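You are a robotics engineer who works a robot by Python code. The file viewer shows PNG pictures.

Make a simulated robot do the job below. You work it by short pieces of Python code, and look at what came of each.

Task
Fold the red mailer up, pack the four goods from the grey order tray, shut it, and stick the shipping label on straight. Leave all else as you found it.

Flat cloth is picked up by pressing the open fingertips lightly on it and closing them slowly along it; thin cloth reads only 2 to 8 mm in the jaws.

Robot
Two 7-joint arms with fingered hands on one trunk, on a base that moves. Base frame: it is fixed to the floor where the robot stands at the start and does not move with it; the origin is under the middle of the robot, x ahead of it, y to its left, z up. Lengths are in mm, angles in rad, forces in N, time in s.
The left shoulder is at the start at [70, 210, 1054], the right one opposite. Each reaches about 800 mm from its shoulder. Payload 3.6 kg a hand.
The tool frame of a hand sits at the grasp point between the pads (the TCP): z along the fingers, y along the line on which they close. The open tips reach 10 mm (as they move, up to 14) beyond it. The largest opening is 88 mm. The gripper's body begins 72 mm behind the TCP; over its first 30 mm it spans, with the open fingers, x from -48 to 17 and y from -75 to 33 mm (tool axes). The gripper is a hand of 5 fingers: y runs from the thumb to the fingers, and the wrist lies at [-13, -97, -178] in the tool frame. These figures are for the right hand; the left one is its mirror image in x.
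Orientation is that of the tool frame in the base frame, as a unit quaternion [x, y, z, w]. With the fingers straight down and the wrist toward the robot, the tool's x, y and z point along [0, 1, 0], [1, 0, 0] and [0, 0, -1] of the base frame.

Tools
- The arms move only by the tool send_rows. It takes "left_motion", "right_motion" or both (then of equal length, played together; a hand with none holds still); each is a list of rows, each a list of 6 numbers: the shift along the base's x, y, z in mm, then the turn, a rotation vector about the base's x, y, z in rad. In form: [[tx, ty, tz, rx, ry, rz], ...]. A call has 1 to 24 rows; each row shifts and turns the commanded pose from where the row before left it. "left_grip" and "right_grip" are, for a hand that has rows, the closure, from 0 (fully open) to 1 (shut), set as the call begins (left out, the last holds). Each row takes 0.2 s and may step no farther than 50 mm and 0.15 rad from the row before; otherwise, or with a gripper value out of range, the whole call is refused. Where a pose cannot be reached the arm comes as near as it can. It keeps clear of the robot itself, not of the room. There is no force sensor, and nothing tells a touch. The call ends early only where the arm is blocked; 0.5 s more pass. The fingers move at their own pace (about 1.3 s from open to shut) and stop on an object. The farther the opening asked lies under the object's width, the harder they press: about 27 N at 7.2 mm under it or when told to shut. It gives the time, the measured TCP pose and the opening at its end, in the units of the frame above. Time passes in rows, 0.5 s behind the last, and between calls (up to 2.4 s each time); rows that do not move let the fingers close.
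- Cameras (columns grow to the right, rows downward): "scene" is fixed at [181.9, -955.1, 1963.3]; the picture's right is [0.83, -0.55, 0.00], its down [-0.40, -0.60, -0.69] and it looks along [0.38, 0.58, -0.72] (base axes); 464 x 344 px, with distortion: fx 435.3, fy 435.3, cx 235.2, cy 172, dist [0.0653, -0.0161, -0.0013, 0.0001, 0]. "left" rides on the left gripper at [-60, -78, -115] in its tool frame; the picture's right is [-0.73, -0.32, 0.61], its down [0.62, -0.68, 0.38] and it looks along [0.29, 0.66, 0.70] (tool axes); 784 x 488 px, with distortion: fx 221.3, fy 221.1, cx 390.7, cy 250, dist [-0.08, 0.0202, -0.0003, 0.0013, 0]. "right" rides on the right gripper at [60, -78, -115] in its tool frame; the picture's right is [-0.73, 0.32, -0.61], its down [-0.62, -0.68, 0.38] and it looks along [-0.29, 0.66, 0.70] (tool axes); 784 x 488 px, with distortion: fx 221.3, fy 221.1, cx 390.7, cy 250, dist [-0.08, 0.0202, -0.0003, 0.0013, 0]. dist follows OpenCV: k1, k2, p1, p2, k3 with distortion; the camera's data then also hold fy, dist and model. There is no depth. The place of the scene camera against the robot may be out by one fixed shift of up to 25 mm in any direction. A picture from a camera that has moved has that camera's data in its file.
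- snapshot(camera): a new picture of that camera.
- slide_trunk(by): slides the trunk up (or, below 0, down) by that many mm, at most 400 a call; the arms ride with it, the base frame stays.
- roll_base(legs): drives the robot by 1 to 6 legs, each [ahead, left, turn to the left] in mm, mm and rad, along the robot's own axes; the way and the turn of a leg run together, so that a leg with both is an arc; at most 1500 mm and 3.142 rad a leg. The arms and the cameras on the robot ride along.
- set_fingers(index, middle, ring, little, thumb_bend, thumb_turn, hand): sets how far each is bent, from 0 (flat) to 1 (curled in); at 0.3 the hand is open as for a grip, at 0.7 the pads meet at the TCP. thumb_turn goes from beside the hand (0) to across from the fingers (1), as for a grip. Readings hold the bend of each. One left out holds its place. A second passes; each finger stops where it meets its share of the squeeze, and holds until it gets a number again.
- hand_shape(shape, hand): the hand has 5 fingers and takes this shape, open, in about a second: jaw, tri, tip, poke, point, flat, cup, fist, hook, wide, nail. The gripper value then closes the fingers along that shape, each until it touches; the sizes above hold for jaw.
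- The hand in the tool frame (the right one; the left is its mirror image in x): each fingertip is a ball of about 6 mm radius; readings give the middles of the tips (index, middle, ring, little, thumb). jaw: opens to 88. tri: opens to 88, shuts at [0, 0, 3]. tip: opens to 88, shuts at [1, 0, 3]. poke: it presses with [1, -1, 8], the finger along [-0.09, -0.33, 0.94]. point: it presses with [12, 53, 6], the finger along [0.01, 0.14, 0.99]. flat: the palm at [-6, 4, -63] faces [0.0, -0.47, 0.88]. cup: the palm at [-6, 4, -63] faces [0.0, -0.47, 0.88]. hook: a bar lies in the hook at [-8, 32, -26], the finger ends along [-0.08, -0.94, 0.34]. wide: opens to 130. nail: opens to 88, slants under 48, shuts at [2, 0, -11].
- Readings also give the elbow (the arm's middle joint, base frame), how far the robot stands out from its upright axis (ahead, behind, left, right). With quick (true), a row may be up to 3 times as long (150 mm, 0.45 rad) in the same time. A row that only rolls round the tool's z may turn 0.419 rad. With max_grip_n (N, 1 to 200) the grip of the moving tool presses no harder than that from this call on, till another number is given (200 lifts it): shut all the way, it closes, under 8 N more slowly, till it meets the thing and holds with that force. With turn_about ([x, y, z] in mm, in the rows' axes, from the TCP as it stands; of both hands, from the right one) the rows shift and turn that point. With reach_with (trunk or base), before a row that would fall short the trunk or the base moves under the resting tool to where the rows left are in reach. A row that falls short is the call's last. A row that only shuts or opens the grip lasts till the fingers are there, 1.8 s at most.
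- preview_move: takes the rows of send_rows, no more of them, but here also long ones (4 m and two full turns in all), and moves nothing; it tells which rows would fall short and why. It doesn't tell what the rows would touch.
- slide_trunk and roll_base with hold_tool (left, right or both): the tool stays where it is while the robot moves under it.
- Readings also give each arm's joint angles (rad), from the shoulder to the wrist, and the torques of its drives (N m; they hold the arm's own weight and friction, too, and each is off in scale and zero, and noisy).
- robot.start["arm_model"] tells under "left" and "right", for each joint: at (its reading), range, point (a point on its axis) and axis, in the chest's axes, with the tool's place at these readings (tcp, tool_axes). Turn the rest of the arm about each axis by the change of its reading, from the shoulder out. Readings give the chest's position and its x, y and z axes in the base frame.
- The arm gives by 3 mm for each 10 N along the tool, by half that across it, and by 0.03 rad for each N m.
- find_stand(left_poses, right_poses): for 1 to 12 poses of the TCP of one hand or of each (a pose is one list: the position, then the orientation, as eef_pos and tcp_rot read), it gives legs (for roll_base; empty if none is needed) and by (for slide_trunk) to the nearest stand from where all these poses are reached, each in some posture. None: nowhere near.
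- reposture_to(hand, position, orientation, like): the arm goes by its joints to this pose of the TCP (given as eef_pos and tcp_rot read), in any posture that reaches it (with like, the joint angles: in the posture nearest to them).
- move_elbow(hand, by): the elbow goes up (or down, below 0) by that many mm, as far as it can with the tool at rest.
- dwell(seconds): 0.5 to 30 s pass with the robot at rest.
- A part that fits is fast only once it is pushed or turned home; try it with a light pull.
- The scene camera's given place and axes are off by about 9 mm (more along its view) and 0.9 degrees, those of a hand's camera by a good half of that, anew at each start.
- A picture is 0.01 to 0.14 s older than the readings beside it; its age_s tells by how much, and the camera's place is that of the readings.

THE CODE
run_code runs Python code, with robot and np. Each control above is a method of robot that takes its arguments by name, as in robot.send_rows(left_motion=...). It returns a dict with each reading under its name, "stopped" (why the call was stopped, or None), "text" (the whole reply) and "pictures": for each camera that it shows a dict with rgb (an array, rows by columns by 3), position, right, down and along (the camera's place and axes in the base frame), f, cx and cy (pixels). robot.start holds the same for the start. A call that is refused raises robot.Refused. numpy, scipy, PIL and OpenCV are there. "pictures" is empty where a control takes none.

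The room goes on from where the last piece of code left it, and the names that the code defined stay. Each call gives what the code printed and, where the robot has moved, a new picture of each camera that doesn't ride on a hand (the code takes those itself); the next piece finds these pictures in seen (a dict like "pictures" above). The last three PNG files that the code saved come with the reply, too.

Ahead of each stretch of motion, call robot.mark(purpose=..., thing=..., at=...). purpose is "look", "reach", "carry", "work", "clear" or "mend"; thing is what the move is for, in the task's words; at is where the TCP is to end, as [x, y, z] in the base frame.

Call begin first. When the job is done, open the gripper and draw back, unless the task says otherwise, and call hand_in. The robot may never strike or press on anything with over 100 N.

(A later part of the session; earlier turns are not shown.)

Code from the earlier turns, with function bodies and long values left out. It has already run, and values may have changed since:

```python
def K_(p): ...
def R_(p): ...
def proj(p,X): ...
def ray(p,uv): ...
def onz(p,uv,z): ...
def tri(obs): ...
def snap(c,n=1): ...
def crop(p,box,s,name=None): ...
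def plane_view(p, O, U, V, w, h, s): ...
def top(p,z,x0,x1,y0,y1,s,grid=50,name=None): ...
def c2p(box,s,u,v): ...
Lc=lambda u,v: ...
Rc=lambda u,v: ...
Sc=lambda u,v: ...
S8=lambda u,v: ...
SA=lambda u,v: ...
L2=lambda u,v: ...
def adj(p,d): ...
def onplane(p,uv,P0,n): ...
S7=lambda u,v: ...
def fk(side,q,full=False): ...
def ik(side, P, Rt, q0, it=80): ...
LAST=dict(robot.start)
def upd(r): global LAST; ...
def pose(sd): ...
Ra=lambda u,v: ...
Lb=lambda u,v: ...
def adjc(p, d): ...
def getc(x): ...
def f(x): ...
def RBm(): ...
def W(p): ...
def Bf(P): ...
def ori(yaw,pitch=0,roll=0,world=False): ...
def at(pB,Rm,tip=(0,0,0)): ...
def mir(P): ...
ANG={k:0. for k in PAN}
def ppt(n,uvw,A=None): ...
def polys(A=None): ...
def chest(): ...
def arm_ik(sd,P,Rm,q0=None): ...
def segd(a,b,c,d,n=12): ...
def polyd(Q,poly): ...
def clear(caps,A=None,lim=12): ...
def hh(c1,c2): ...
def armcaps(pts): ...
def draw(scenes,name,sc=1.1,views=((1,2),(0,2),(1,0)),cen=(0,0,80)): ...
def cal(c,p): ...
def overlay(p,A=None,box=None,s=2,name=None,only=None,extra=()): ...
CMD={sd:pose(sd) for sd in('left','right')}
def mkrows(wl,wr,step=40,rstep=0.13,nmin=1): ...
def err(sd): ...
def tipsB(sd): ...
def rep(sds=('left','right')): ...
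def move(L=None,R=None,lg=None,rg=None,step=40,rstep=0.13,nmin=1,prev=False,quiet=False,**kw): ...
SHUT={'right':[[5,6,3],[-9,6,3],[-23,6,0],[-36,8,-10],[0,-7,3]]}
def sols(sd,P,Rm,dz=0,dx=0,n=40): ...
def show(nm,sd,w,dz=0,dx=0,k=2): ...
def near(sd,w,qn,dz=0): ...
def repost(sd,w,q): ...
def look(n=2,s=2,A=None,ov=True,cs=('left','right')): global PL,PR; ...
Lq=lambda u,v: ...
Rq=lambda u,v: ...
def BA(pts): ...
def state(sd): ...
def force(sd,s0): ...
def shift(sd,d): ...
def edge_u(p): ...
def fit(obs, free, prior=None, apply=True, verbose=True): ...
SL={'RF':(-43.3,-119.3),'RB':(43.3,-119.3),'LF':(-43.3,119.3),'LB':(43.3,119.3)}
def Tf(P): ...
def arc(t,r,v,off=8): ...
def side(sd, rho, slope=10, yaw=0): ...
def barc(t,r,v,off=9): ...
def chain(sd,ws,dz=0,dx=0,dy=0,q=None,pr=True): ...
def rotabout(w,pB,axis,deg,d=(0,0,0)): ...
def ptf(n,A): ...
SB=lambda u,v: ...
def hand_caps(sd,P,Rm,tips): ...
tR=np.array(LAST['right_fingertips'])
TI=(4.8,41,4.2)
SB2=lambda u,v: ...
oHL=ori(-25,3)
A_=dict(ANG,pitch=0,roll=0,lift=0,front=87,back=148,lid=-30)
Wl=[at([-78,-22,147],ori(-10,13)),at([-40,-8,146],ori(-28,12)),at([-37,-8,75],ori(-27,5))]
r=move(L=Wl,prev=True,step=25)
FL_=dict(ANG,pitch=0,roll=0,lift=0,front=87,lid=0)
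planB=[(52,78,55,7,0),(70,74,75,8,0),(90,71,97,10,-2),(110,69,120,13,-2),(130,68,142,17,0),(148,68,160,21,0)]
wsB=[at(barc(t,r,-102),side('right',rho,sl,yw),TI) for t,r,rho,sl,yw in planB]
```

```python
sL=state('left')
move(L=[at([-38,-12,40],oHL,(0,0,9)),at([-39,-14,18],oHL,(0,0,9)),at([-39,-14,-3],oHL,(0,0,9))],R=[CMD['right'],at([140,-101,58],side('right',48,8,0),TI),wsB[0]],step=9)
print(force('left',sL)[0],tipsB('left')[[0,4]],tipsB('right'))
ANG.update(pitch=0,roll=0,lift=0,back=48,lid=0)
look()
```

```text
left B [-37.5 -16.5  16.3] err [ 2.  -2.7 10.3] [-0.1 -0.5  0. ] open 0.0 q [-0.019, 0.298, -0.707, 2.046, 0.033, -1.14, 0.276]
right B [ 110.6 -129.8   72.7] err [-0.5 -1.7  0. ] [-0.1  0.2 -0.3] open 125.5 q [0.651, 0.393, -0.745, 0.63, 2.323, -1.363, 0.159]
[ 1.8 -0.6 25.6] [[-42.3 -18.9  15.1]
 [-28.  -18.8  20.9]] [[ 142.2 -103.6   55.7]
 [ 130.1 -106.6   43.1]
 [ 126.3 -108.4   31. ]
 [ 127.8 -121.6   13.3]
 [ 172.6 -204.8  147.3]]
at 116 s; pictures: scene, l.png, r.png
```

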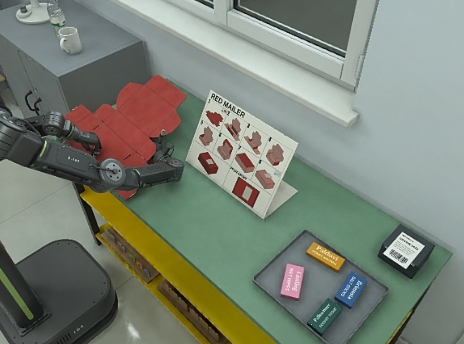

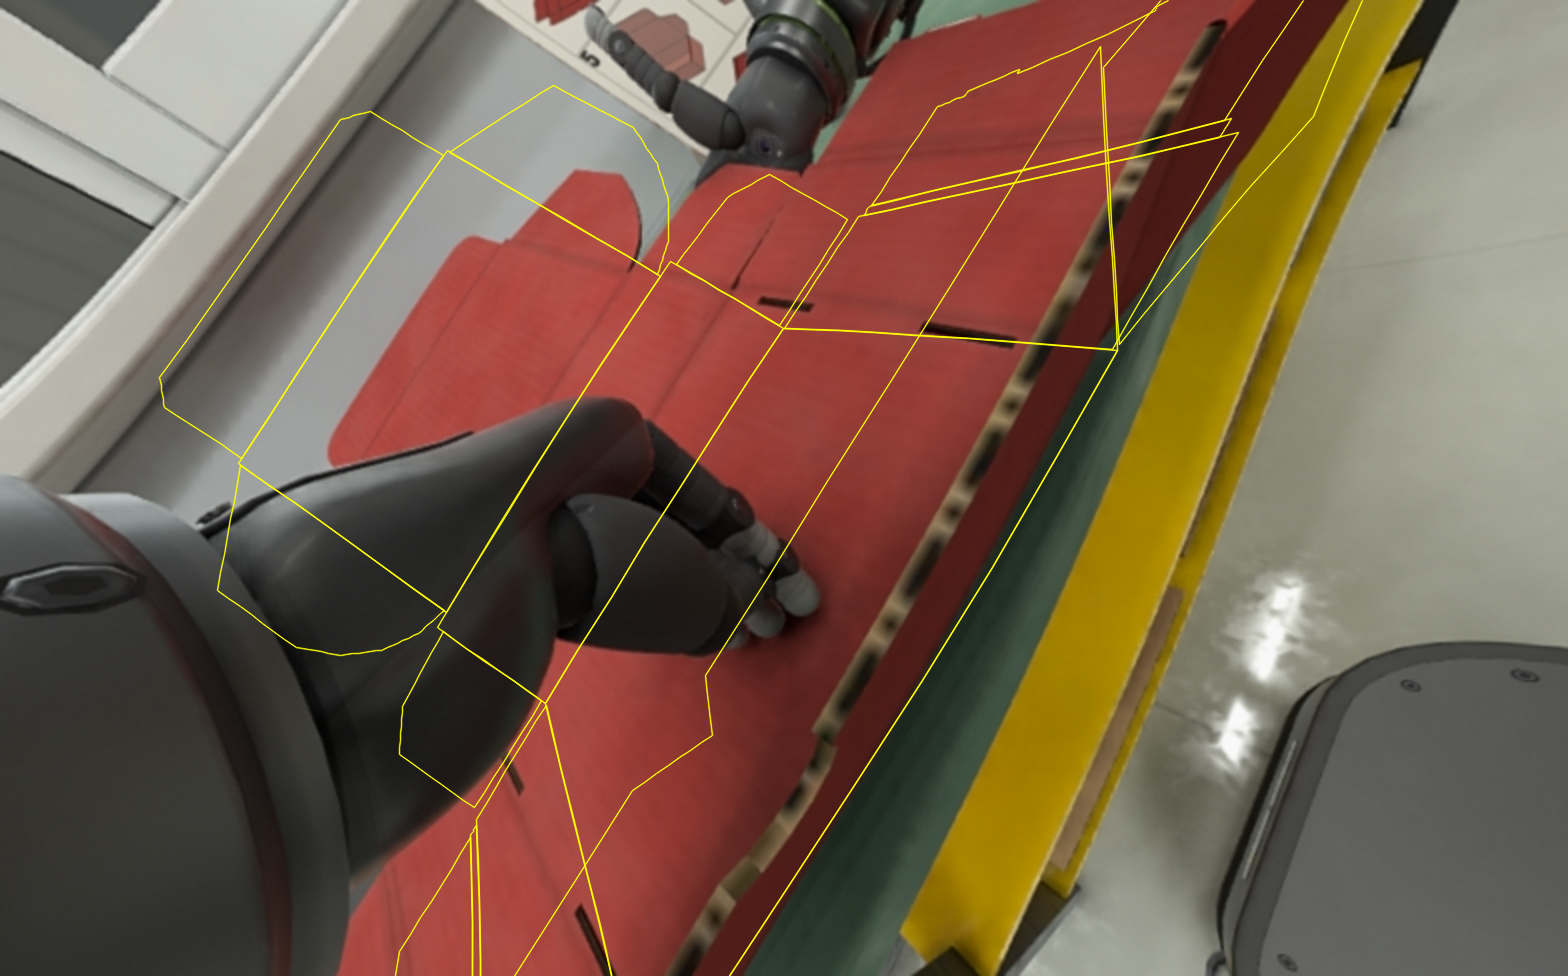

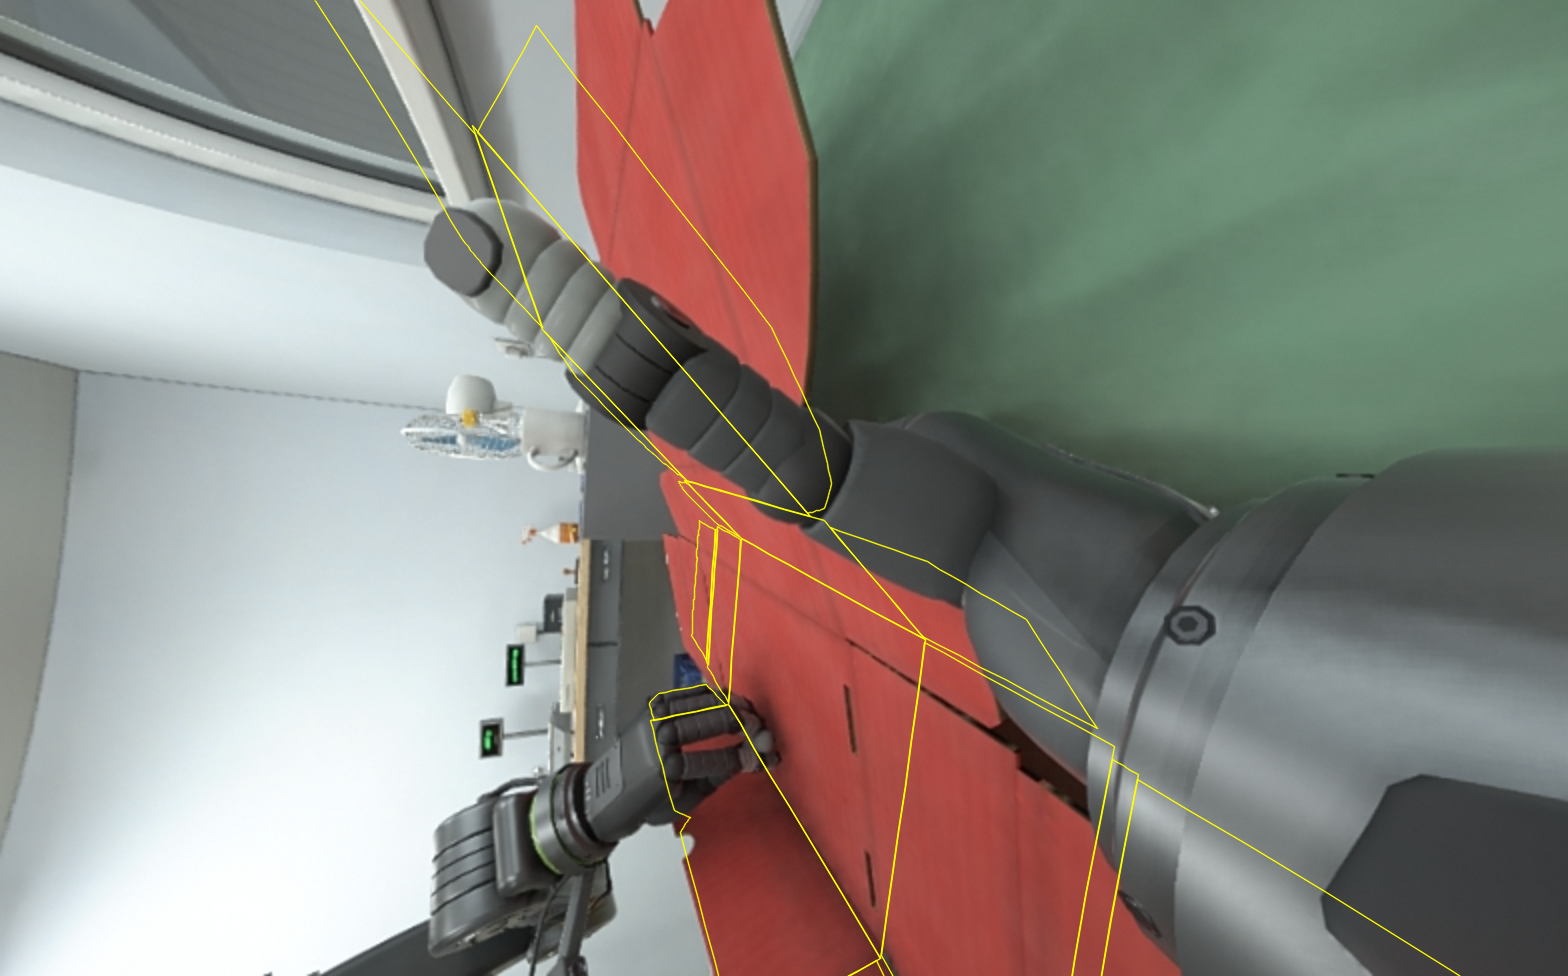

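```python
ANG.update(pitch=11,back=8)
PS=cal('scene',snap('scene',3)); crop(PS,(40,60,220,220),7,'a.png')
fit([(PL,L2(786,304),'base',SL['RB']),(PL,L2(968,335),'base',SL['RF']),(PL,L2(897,41),'inR',(76.5,-286.5)),(PL,L2(575,170),'duR',(288,-183)),(PL,L2(623,175),'duR',(229,-183)),(PL,L2(735,289),'base',(83.5,-124)),(PL,L2(632,270),'back',(160,-115)),(PL,L2(812,730),'front',(-159.4,-11.3)),(PL,L2(1213,22),'front',(-159,-123)),
 (PR,L2(851,718),'base',SL['RB']),(PR,L2(870,878),'base',SL['RF']),(PR,L2(813,158),'duR',(229,-183)),(PR,L2(847,640),'base',(83.5,-124)),(PR,L2(664,535),'inL',(76.5,286.5)),(PR,L2(651,33),'lid',(321,-113))],['x','y','th','front','pitch','roll','lift','back','lid'])
print(tipsB('left'),tipsB('right'),LAST['left_fingertips'],LAST['right_fingertips'])
print(clear(hand_caps('right',*pose('right'),LAST['right_fingertips']),ANG,10))
overlay(PL,name='l.png');
```

```text
{'x': 432.9, 'y': 437.5, 'th': 9.0, 'front': 85.3, 'pitch': 13.2, 'roll': 0.5, 'lift': 0.0, 'back': 12.6, 'lid': -4.1} res [ 1.5  1.2  8.4  0.7  0.8  1.9  3.1  0.5  0.5  2.3  1.  11.7  1.   1.9  1. ]
[[-42.4 -18.2  15.1]
 [-35.5  -5.7  15.6]
 [-26.6   4.4  17.6]
 [-18.4  15.   25.9]
 [-28.2 -18.7  20.9]] [[ 138.2 -110.9   55.7]
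 [ 126.  -113.3   43.1]
 [ 122.1 -115.    31. ]
 [ 123.  -128.2   13.3]
 [ 164.1 -213.3  147.3]] [[-4.2, -3.4, 1.0], [10.1, -3.0, 0.5], [23.1, 0.3, -1.2], [36.3, 3.2, -9.3], [1.9, 9.8, -4.0]] [[7.0, 43.8, 2.5], [-10.5, 41.0, 2.8], [-22.6, 44.0, 0.2], [-37.4, 47.3, -15.9], [88.8, -39.1, -74.9]]
{('t0', 'back'): 3, ('t1', 'back'): 9, ('palm', 'eBR'): -1, ('f0', 'eBR'): 10, ('t0', 'eBR'): 9, ('thb', 'eBR'): 5, ('palm', 'table'): 9, ('f3', 'table'): 5, ('t3', 'table'): 6}
at 116 s; pictures: a.png, l.png
```

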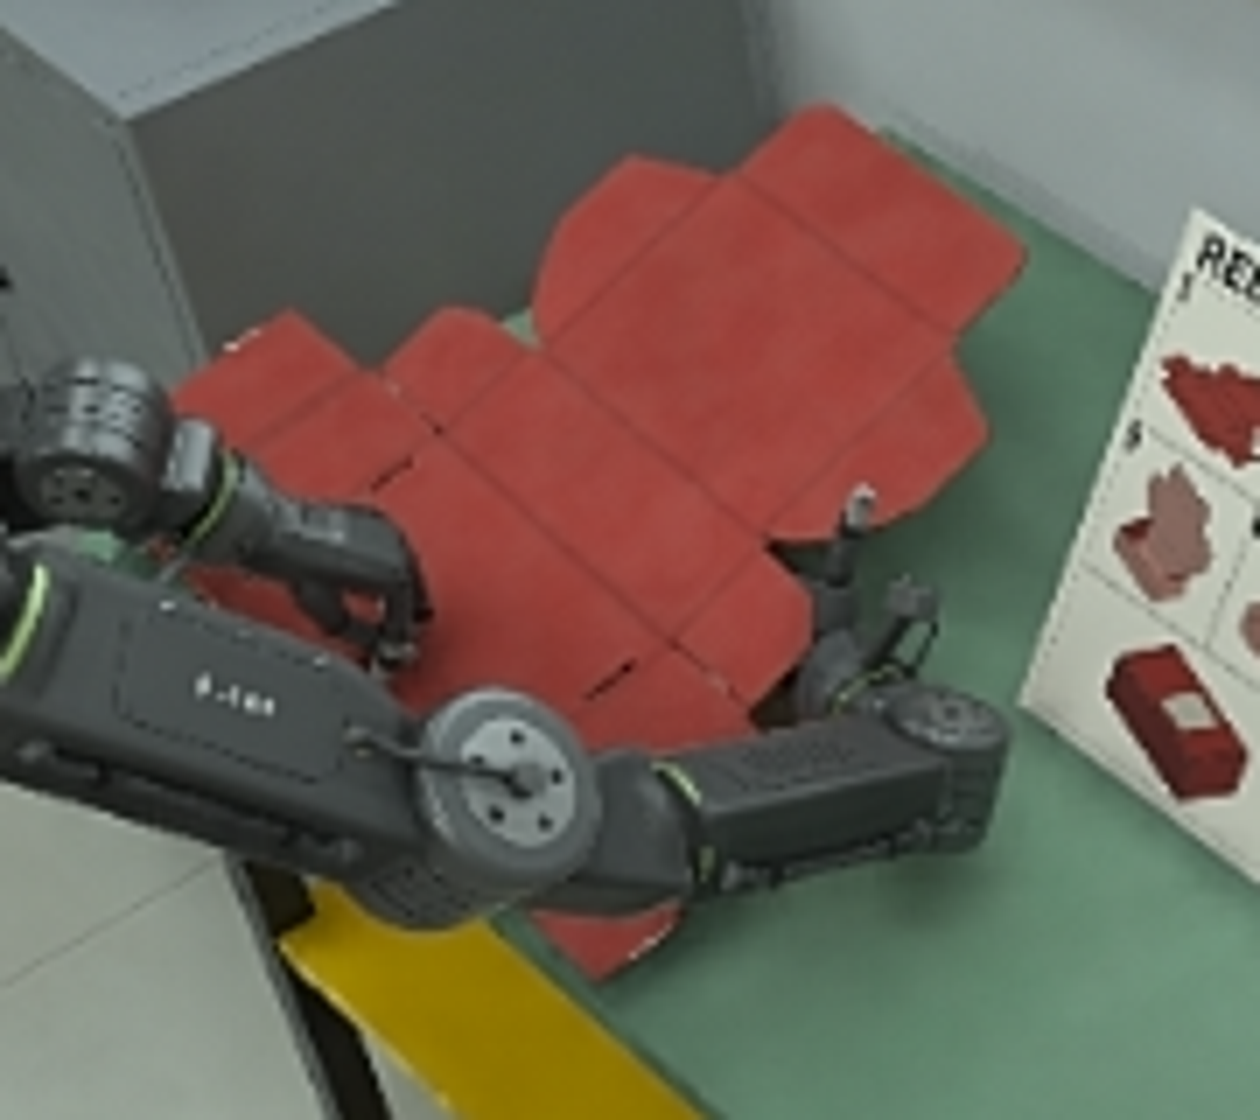

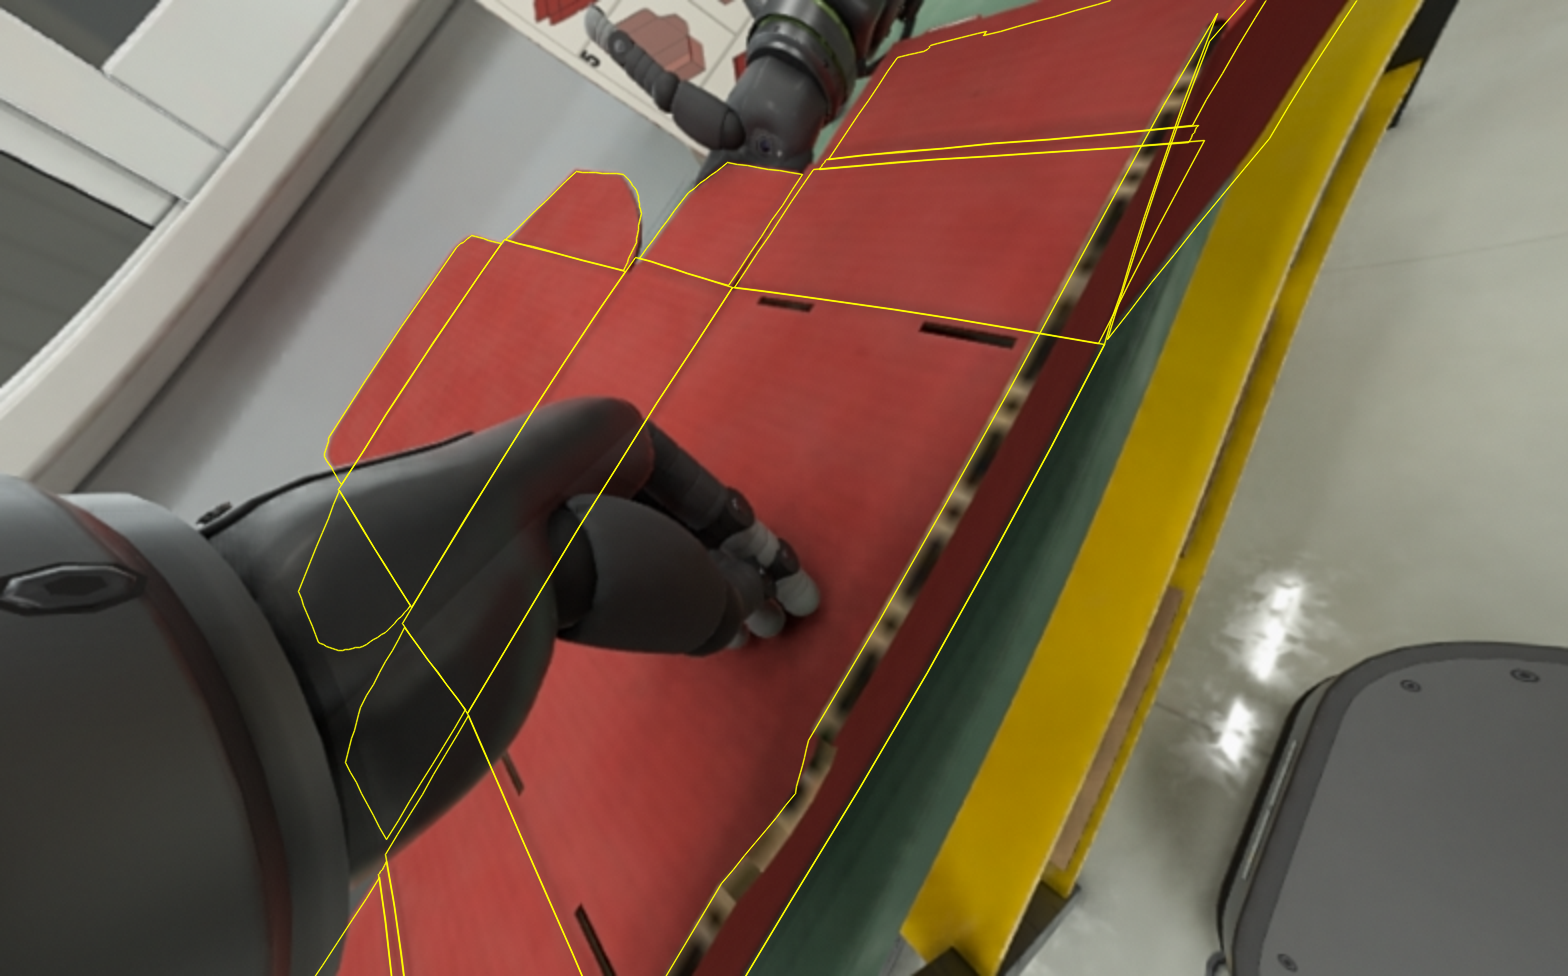

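```python
wB=at([140,-102,57],side('right',55,7,3),TI); chain('right',[wB])
move(L=[shift('left',[0,0,-7])],R=[wB],step=3)
print(force('left',sL)[0],tipsB('left')[[0,4]],tipsB('right'))
ANG.update(pitch=4,back=38,lid=0)
look()
```

```text
[ 0.68  0.35 -0.75  0.56  2.32 -1.37  0.14] err 0.0 0.0 mg 0.04 elb [ -49. -560.] 988.0 wr [ 200. -568.] 834.0
left B [-35.4 -15.6  13.3] err [ 3.9 -2.4 14.3] [-0.2 -0.8  0. ] open 0.0 q [-0.019, 0.295, -0.707, 2.03, 0.031, -1.124, 0.274]
right B [ 111.3 -127.2   72.2] err [ 0.2 -0.6 -1.5] [-0.2  0.3 -0.1] open 125.9 q [0.672, 0.365, -0.745, 0.59, 2.318, -1.361, 0.154]
[ 4.9  0.4 35.5] [[-42.3 -16.8  12.3]
 [-26.1 -19.4  17.9]] [[ 142.5 -102.1   55.1]
 [ 131.8 -105.    42.5]
 [ 128.  -106.6   30.5]
 [ 128.8 -119.9   12.8]
 [ 169.7 -205.   146.8]]
at 117 s; pictures: scene, l.png, r.png
```

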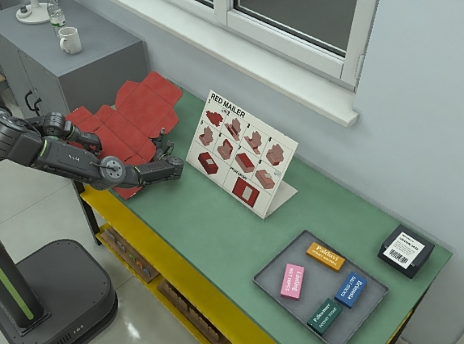

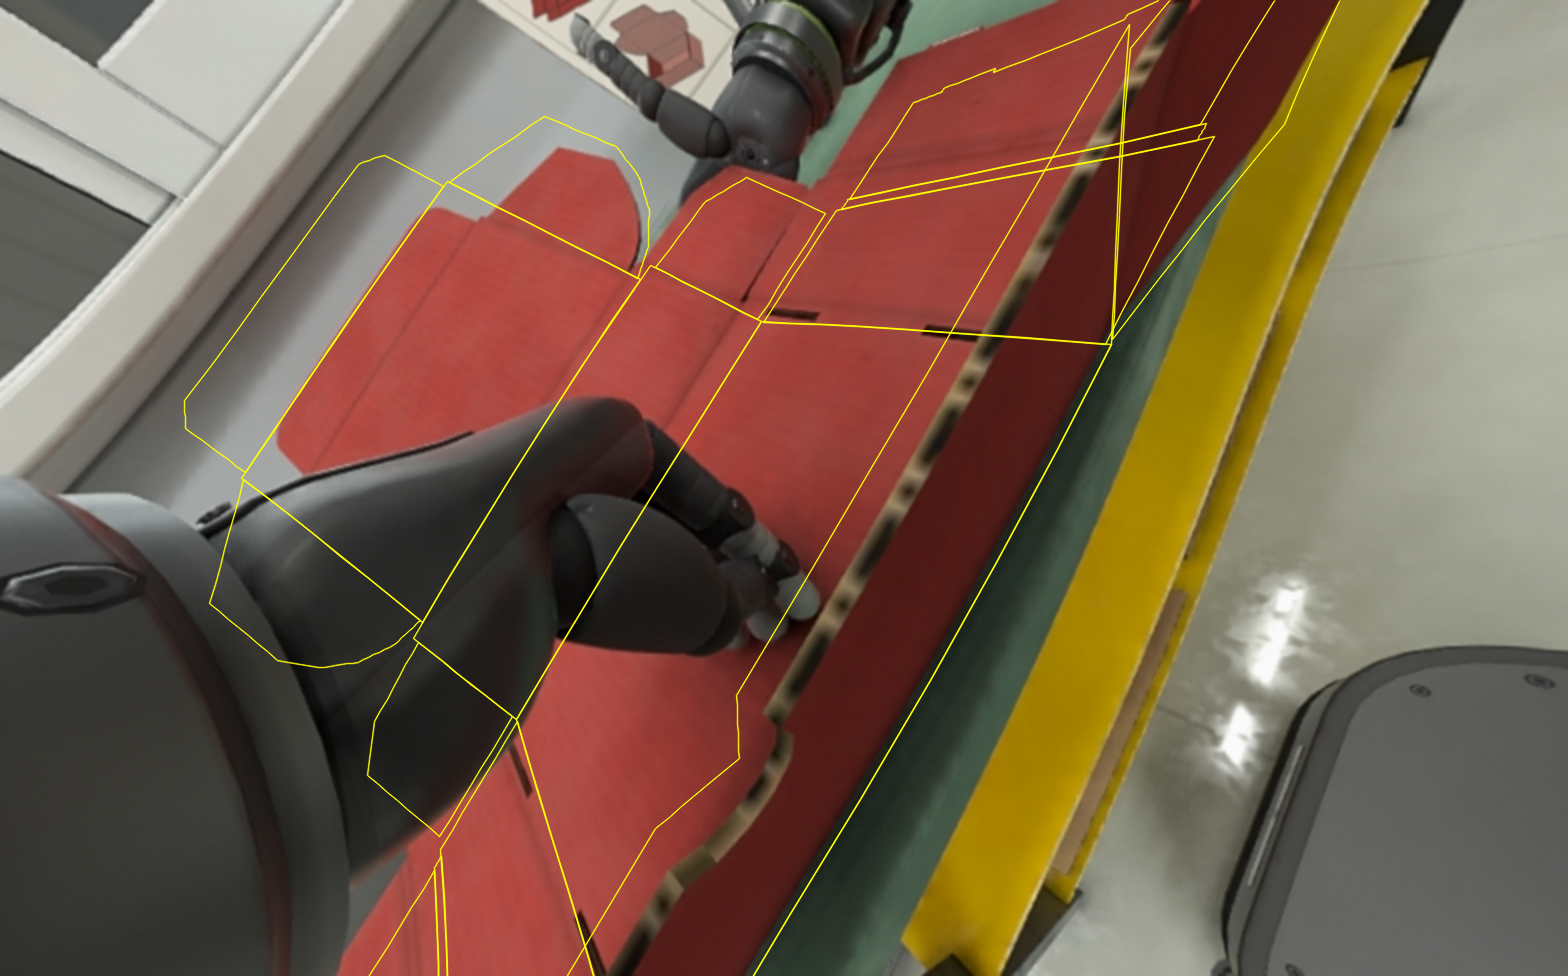

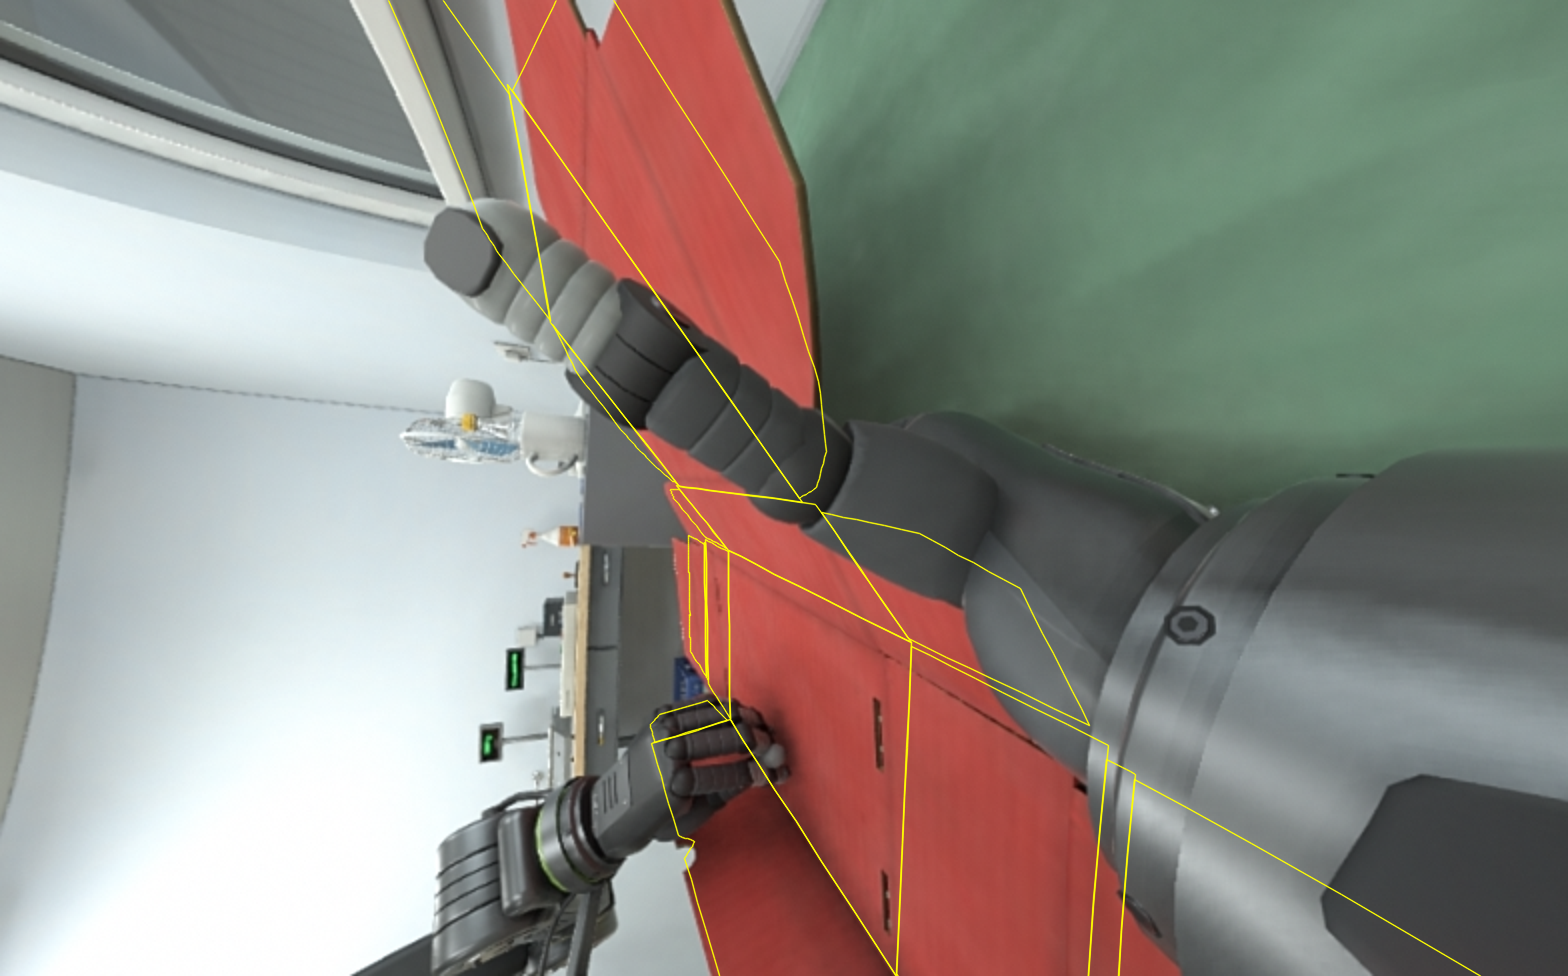

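```python
oHL=CMD['left'][1]
move(L=[at([-38,-14,6],oHL,(0,0,9)),at([-18,-16,12],oHL,(0,0,9)),at([2,-18,15],oHL,(0,0,9)),at([4,-18,-8],oHL,(0,0,9))],step=7)
print(force('left',sL)[0],tipsB('left')[[0,4]],tipsB('right'))
ANG.update(pitch=0,back=48,lid=0)
look()
```

```text
left B [  3.2 -18.3   9.2] err [-0.3 -0.5  8.2] [-0.1 -0.2  0. ] open 0.0 q [0.089, 0.25, -0.689, 1.899, 0.101, -1.115, 0.237]
[-4.6 -0.7 18. ] [[ -5.2 -18.2  10.3]
 [ 12.6 -22.1  13.7]] [[ 144.9 -101.    58. ]
 [ 135.7 -103.1   44.8]
 [ 129.  -105.5   32.6]
 [ 129.8 -118.7   14.9]
 [ 170.4 -204.2  148.8]]
at 121 s; pictures: scene, l.png, r.png
```

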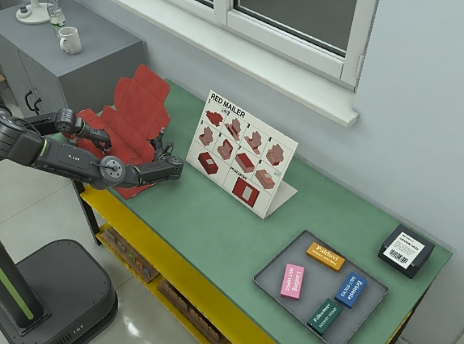

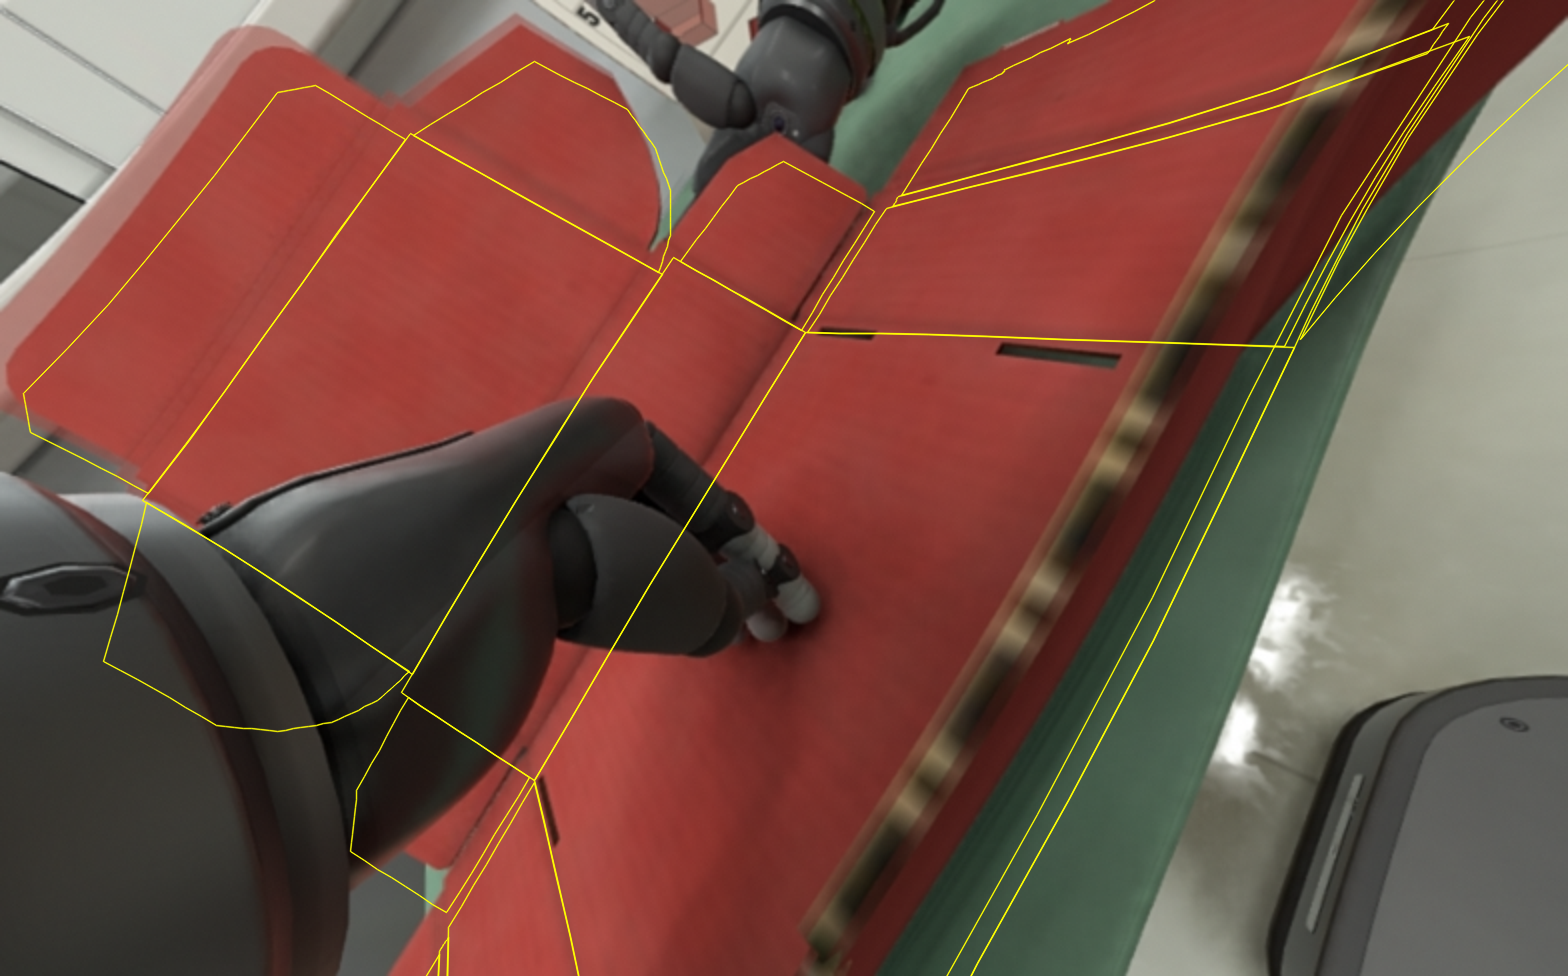

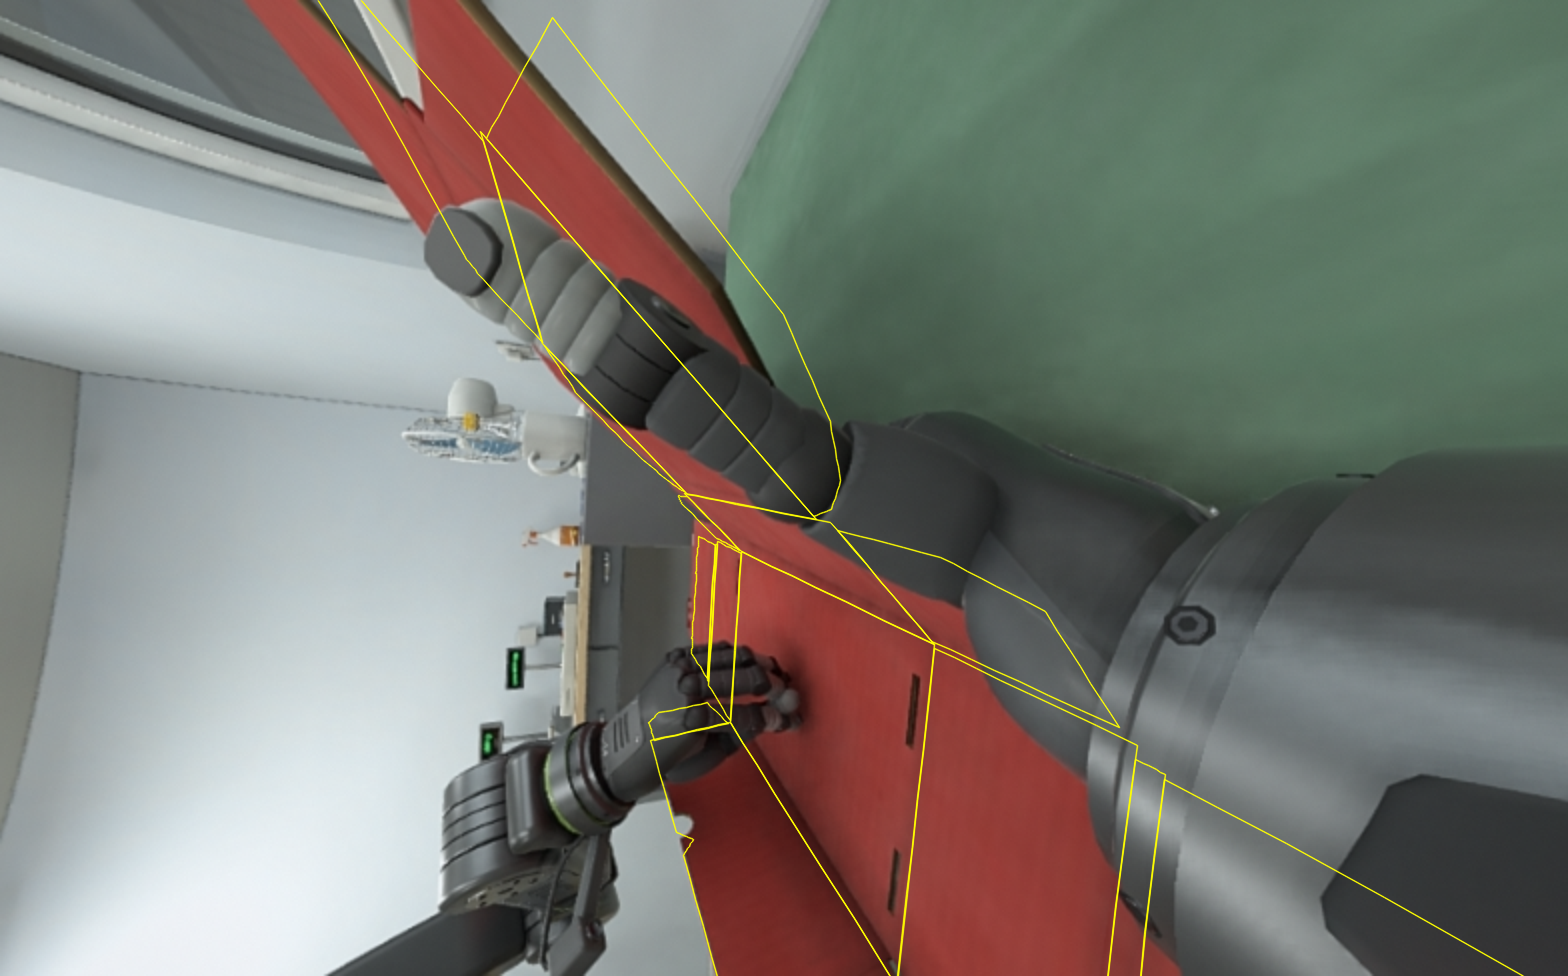

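```python
look(n=1,ov=False); rep(); print(tipsB('right'))
```

```text
left B [  3.2 -18.3   9.2] err [-0.3 -0.5  8.2] [-0.1 -0.2  0. ] open 0.0 q [0.089, 0.25, -0.689, 1.899, 0.101, -1.115, 0.237]
right B [ 112.1 -126.2   74.2] err [1.  0.4 0.5] [-0.   0.1  0. ] open 125.9 q [0.674, 0.363, -0.745, 0.588, 2.318, -1.363, 0.152]
[[ 144.9 -101.    58. ]
 [ 135.7 -103.1   44.8]
 [ 129.  -105.5   32.6]
 [ 129.8 -118.7   14.9]
 [ 170.4 -204.2  148.8]]
at 121 s; pictures: l.png, r.png
```

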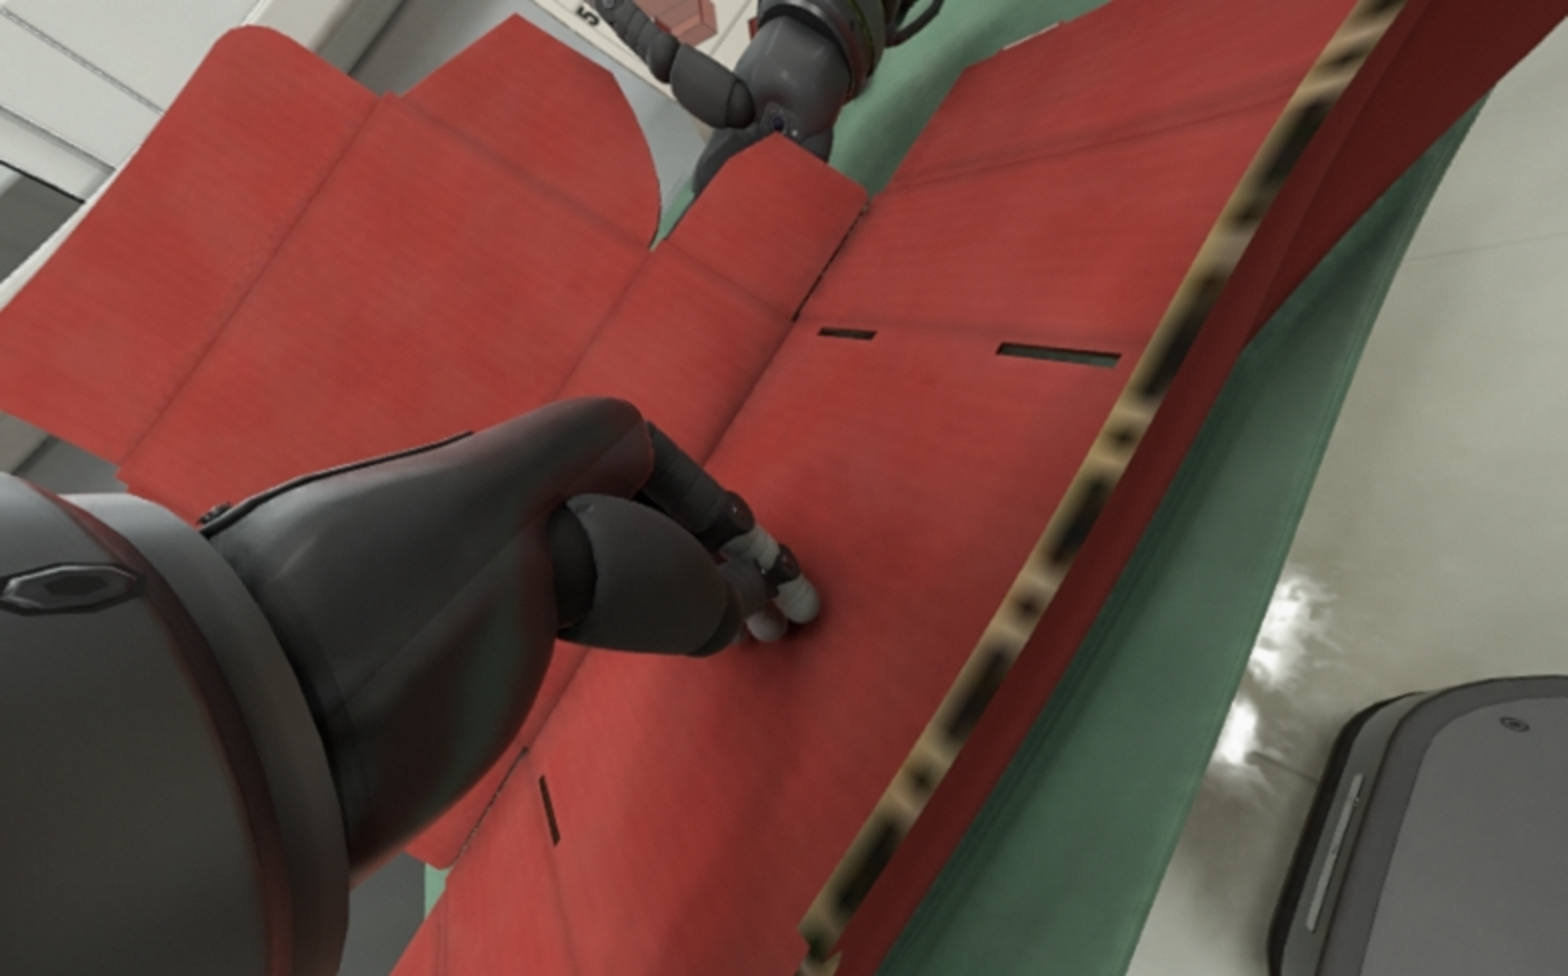

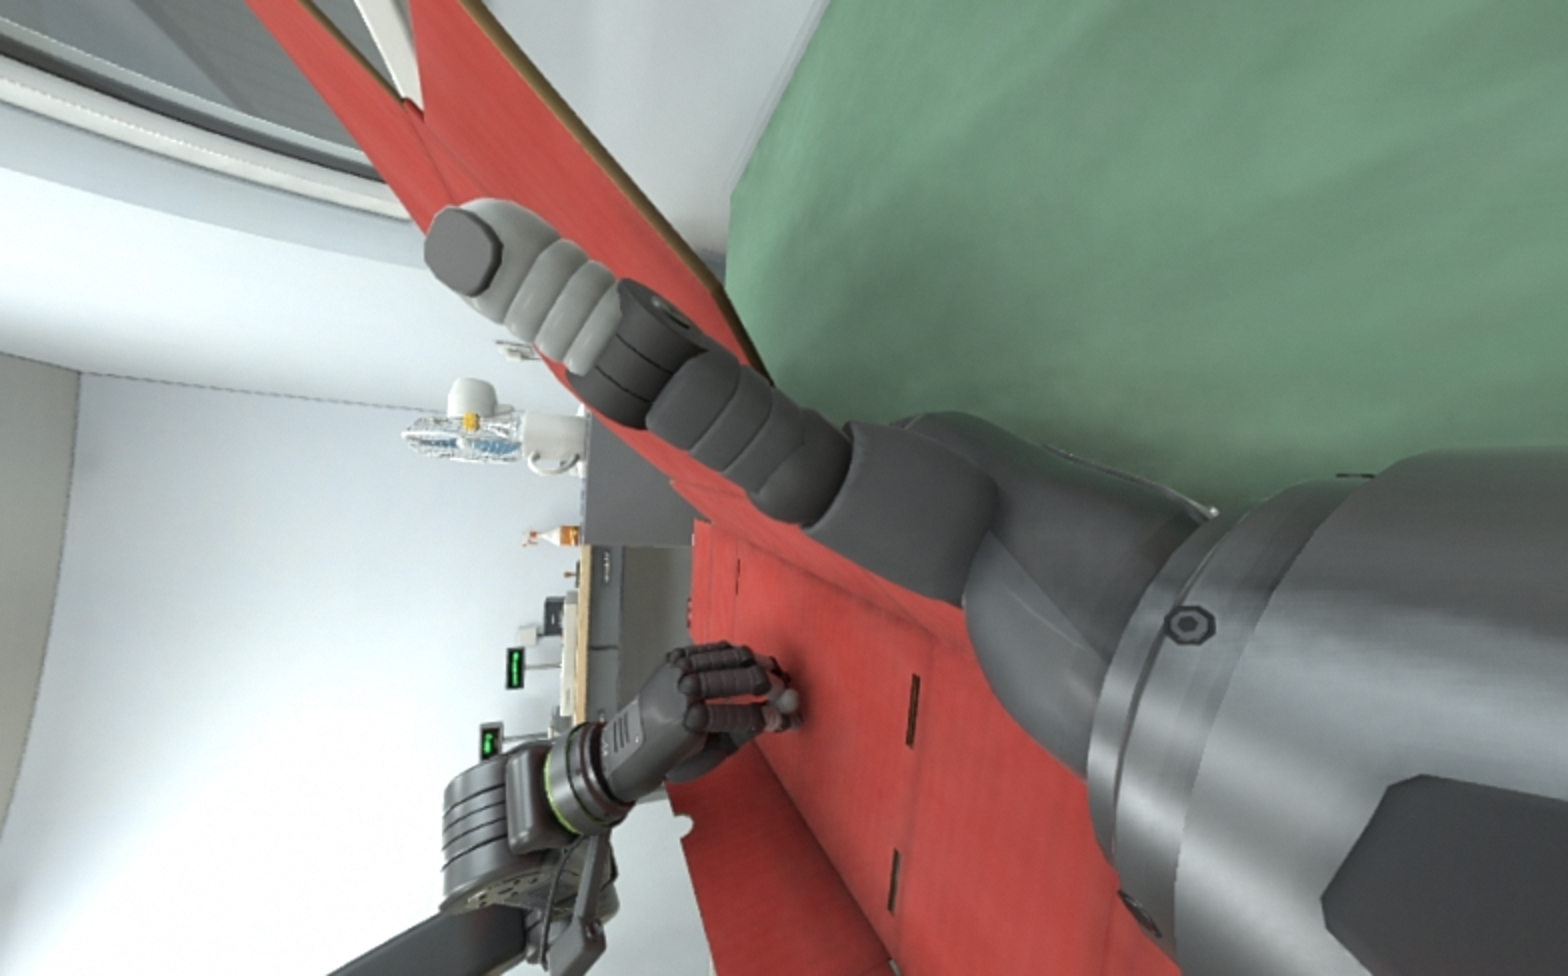

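```python
fit([(PL,L2(847,334),'base',SL['RB']),(PL,L2(1058,354),'base',SL['RF']),(PL,L2(550,810),'base',SL['LB']),(PL,L2(963,68),'inR',(76.5,-286.5)),(PL,L2(517,12),'duR',(288,-183)),(PL,L2(612,72),'duR',(229,-183)),(PL,L2(795,320),'base',(83.5,-124)),(PL,L2(525,749),'base',(83.5,124)),(PL,L2(650,249),'back',(160,-115)),(PL,L2(777,131),'eBR',(142,-200)),(PL,L2(799,929),'front',(-159.4,-11.3)),(PL,L2(117,466),'lid',(321,112)),
 (PR,L2(913,710),'base',SL['RB']),(PR,L2(893,880),'base',SL['RF']),(PR,L2(713,290),'duR',(229,-183)),(PR,L2(695,520),'inL',(76.5,286.5)),(PR,L2(422,120),'lid',(321,-113))],['x','y','th','front','pitch','roll','back','lid'])
print(tipsB('left')[[0,4]],tipsB('right')); print(Tf(W([[-83,124,0],[-83,-124,0],[-76,-287,0]])))
tR=np.array(LAST['right_fingertips'])
planB=[(66,72,70,8,3),(80,71,86,9,2),(95,70,102,11,1),(108,69,117,13,1)]
wsB=[at(barc(t,r,-100,7),side('right',rho,sl,yw),TI) for t,r,rho,sl,yw in planB]
chain('right',wsB)
cL=hand_caps('left',*pose('left'),SHUT['left'])
for (t,*_),w in zip(planB,wsB): print(t,clear(hand_caps('right',*w,tR),dict(ANG,pitch=0,back=t,lid=0),5),{k:v for k,v in clear(cL,dict(ANG,pitch=0,back=t,lid=0),20).items() if k[1] not in('base','table')})
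```

```text
{'x': 443.6, 'y': 438.9, 'th': 6.9, 'front': 85.9, 'pitch': 1.4, 'roll': -0.1, 'back': 54.5, 'lid': -7.0} res [ 1.2  1.4  1.   1.9  2.1  0.4  0.8  0.8  1.   1.   0.1  2.9  3.5  3.1 12.6  2.1  6.4]
[[-15.3 -18.5  10.3]
 [  2.7 -21.7  13.7]] [[ 137.8  -95.7   58. ]
 [ 128.6  -98.2   44.8]
 [ 122.  -100.8   32.6]
 [ 123.4 -114.    14.9]
 [ 167.  -197.9  148.8]]
[[  39.9 -102.6]
 [  17.3 -349.6]
 [   9.4 -512.5]]
[ 0.57  0.44 -0.71  0.82  2.3  -1.25 -0.03] err 0.0 0.0 mg 0.16 elb [ -78. -586.] 976.0 wr [ 181. -569.] 842.0
[ 0.53  0.48 -0.68  0.93  2.26 -1.23 -0.25] err 0.0 0.0 mg 0.19 elb [ -91. -597.] 972.0 wr [ 174. -569.] 850.0
[ 0.48  0.52 -0.66  1.04  2.2  -1.2  -0.47] err 0.0 0.0 mg 0.22 elb [-104. -608.] 970.0 wr [ 164. -567.] 860.0
[ 0.43  0.55 -0.64  1.14  2.15 -1.16 -0.68] err 0.0 0.0 mg 0.25 elb [-117. -616.] 967.0 wr [ 153. -565.] 867.0
66 {('t0', 'back'): 4, ('t1', 'back'): 5, ('t0', 'lid'): 4, ('palm', 'eBR'): -1} {}
80 {('t0', 'back'): 4, ('t0', 'lid'): 4, ('palm', 'eBR'): 5} {}
95 {('t0', 'back'): 3, ('t0', 'lid'): 4} {}
108 {('t0', 'back'): 3, ('t0', 'lid'): 4} {}
at 121 s; pictures: none, as the robot has not moved
```

```python
look()
rep(); print(tipsB('left'),tipsB('right'))
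S=snap('scene')
crop(S,(60,40,300,230),4,'s.png')
```

```text
left B [ -6.8 -18.3   9.2] err [-0.3 -0.5  8.2] [-0.1 -0.2  0. ] open 0.0 q [0.089, 0.25, -0.689, 1.899, 0.101, -1.115, 0.237]
right B [ 105.9 -122.2   74.2] err [1.  0.4 0.5] [-0.1  0.1  0. ] open 125.9 q [0.674, 0.363, -0.745, 0.588, 2.318, -1.363, 0.152]
[[-15.3 -18.5  10.3]
 [ -7.5  -8.9   9.9]
 [  3.6   1.9  10.5]
 [ 11.2  13.4  18.6]
 [  2.7 -21.7  13.7]] [[ 137.8  -95.7   58. ]
 [ 128.6  -98.2   44.8]
 [ 122.  -100.8   32.6]
 [ 123.4 -114.    14.9]
 [ 167.  -197.9  148.8]]
at 121 s; pictures: l.png, r.png, s.png
```

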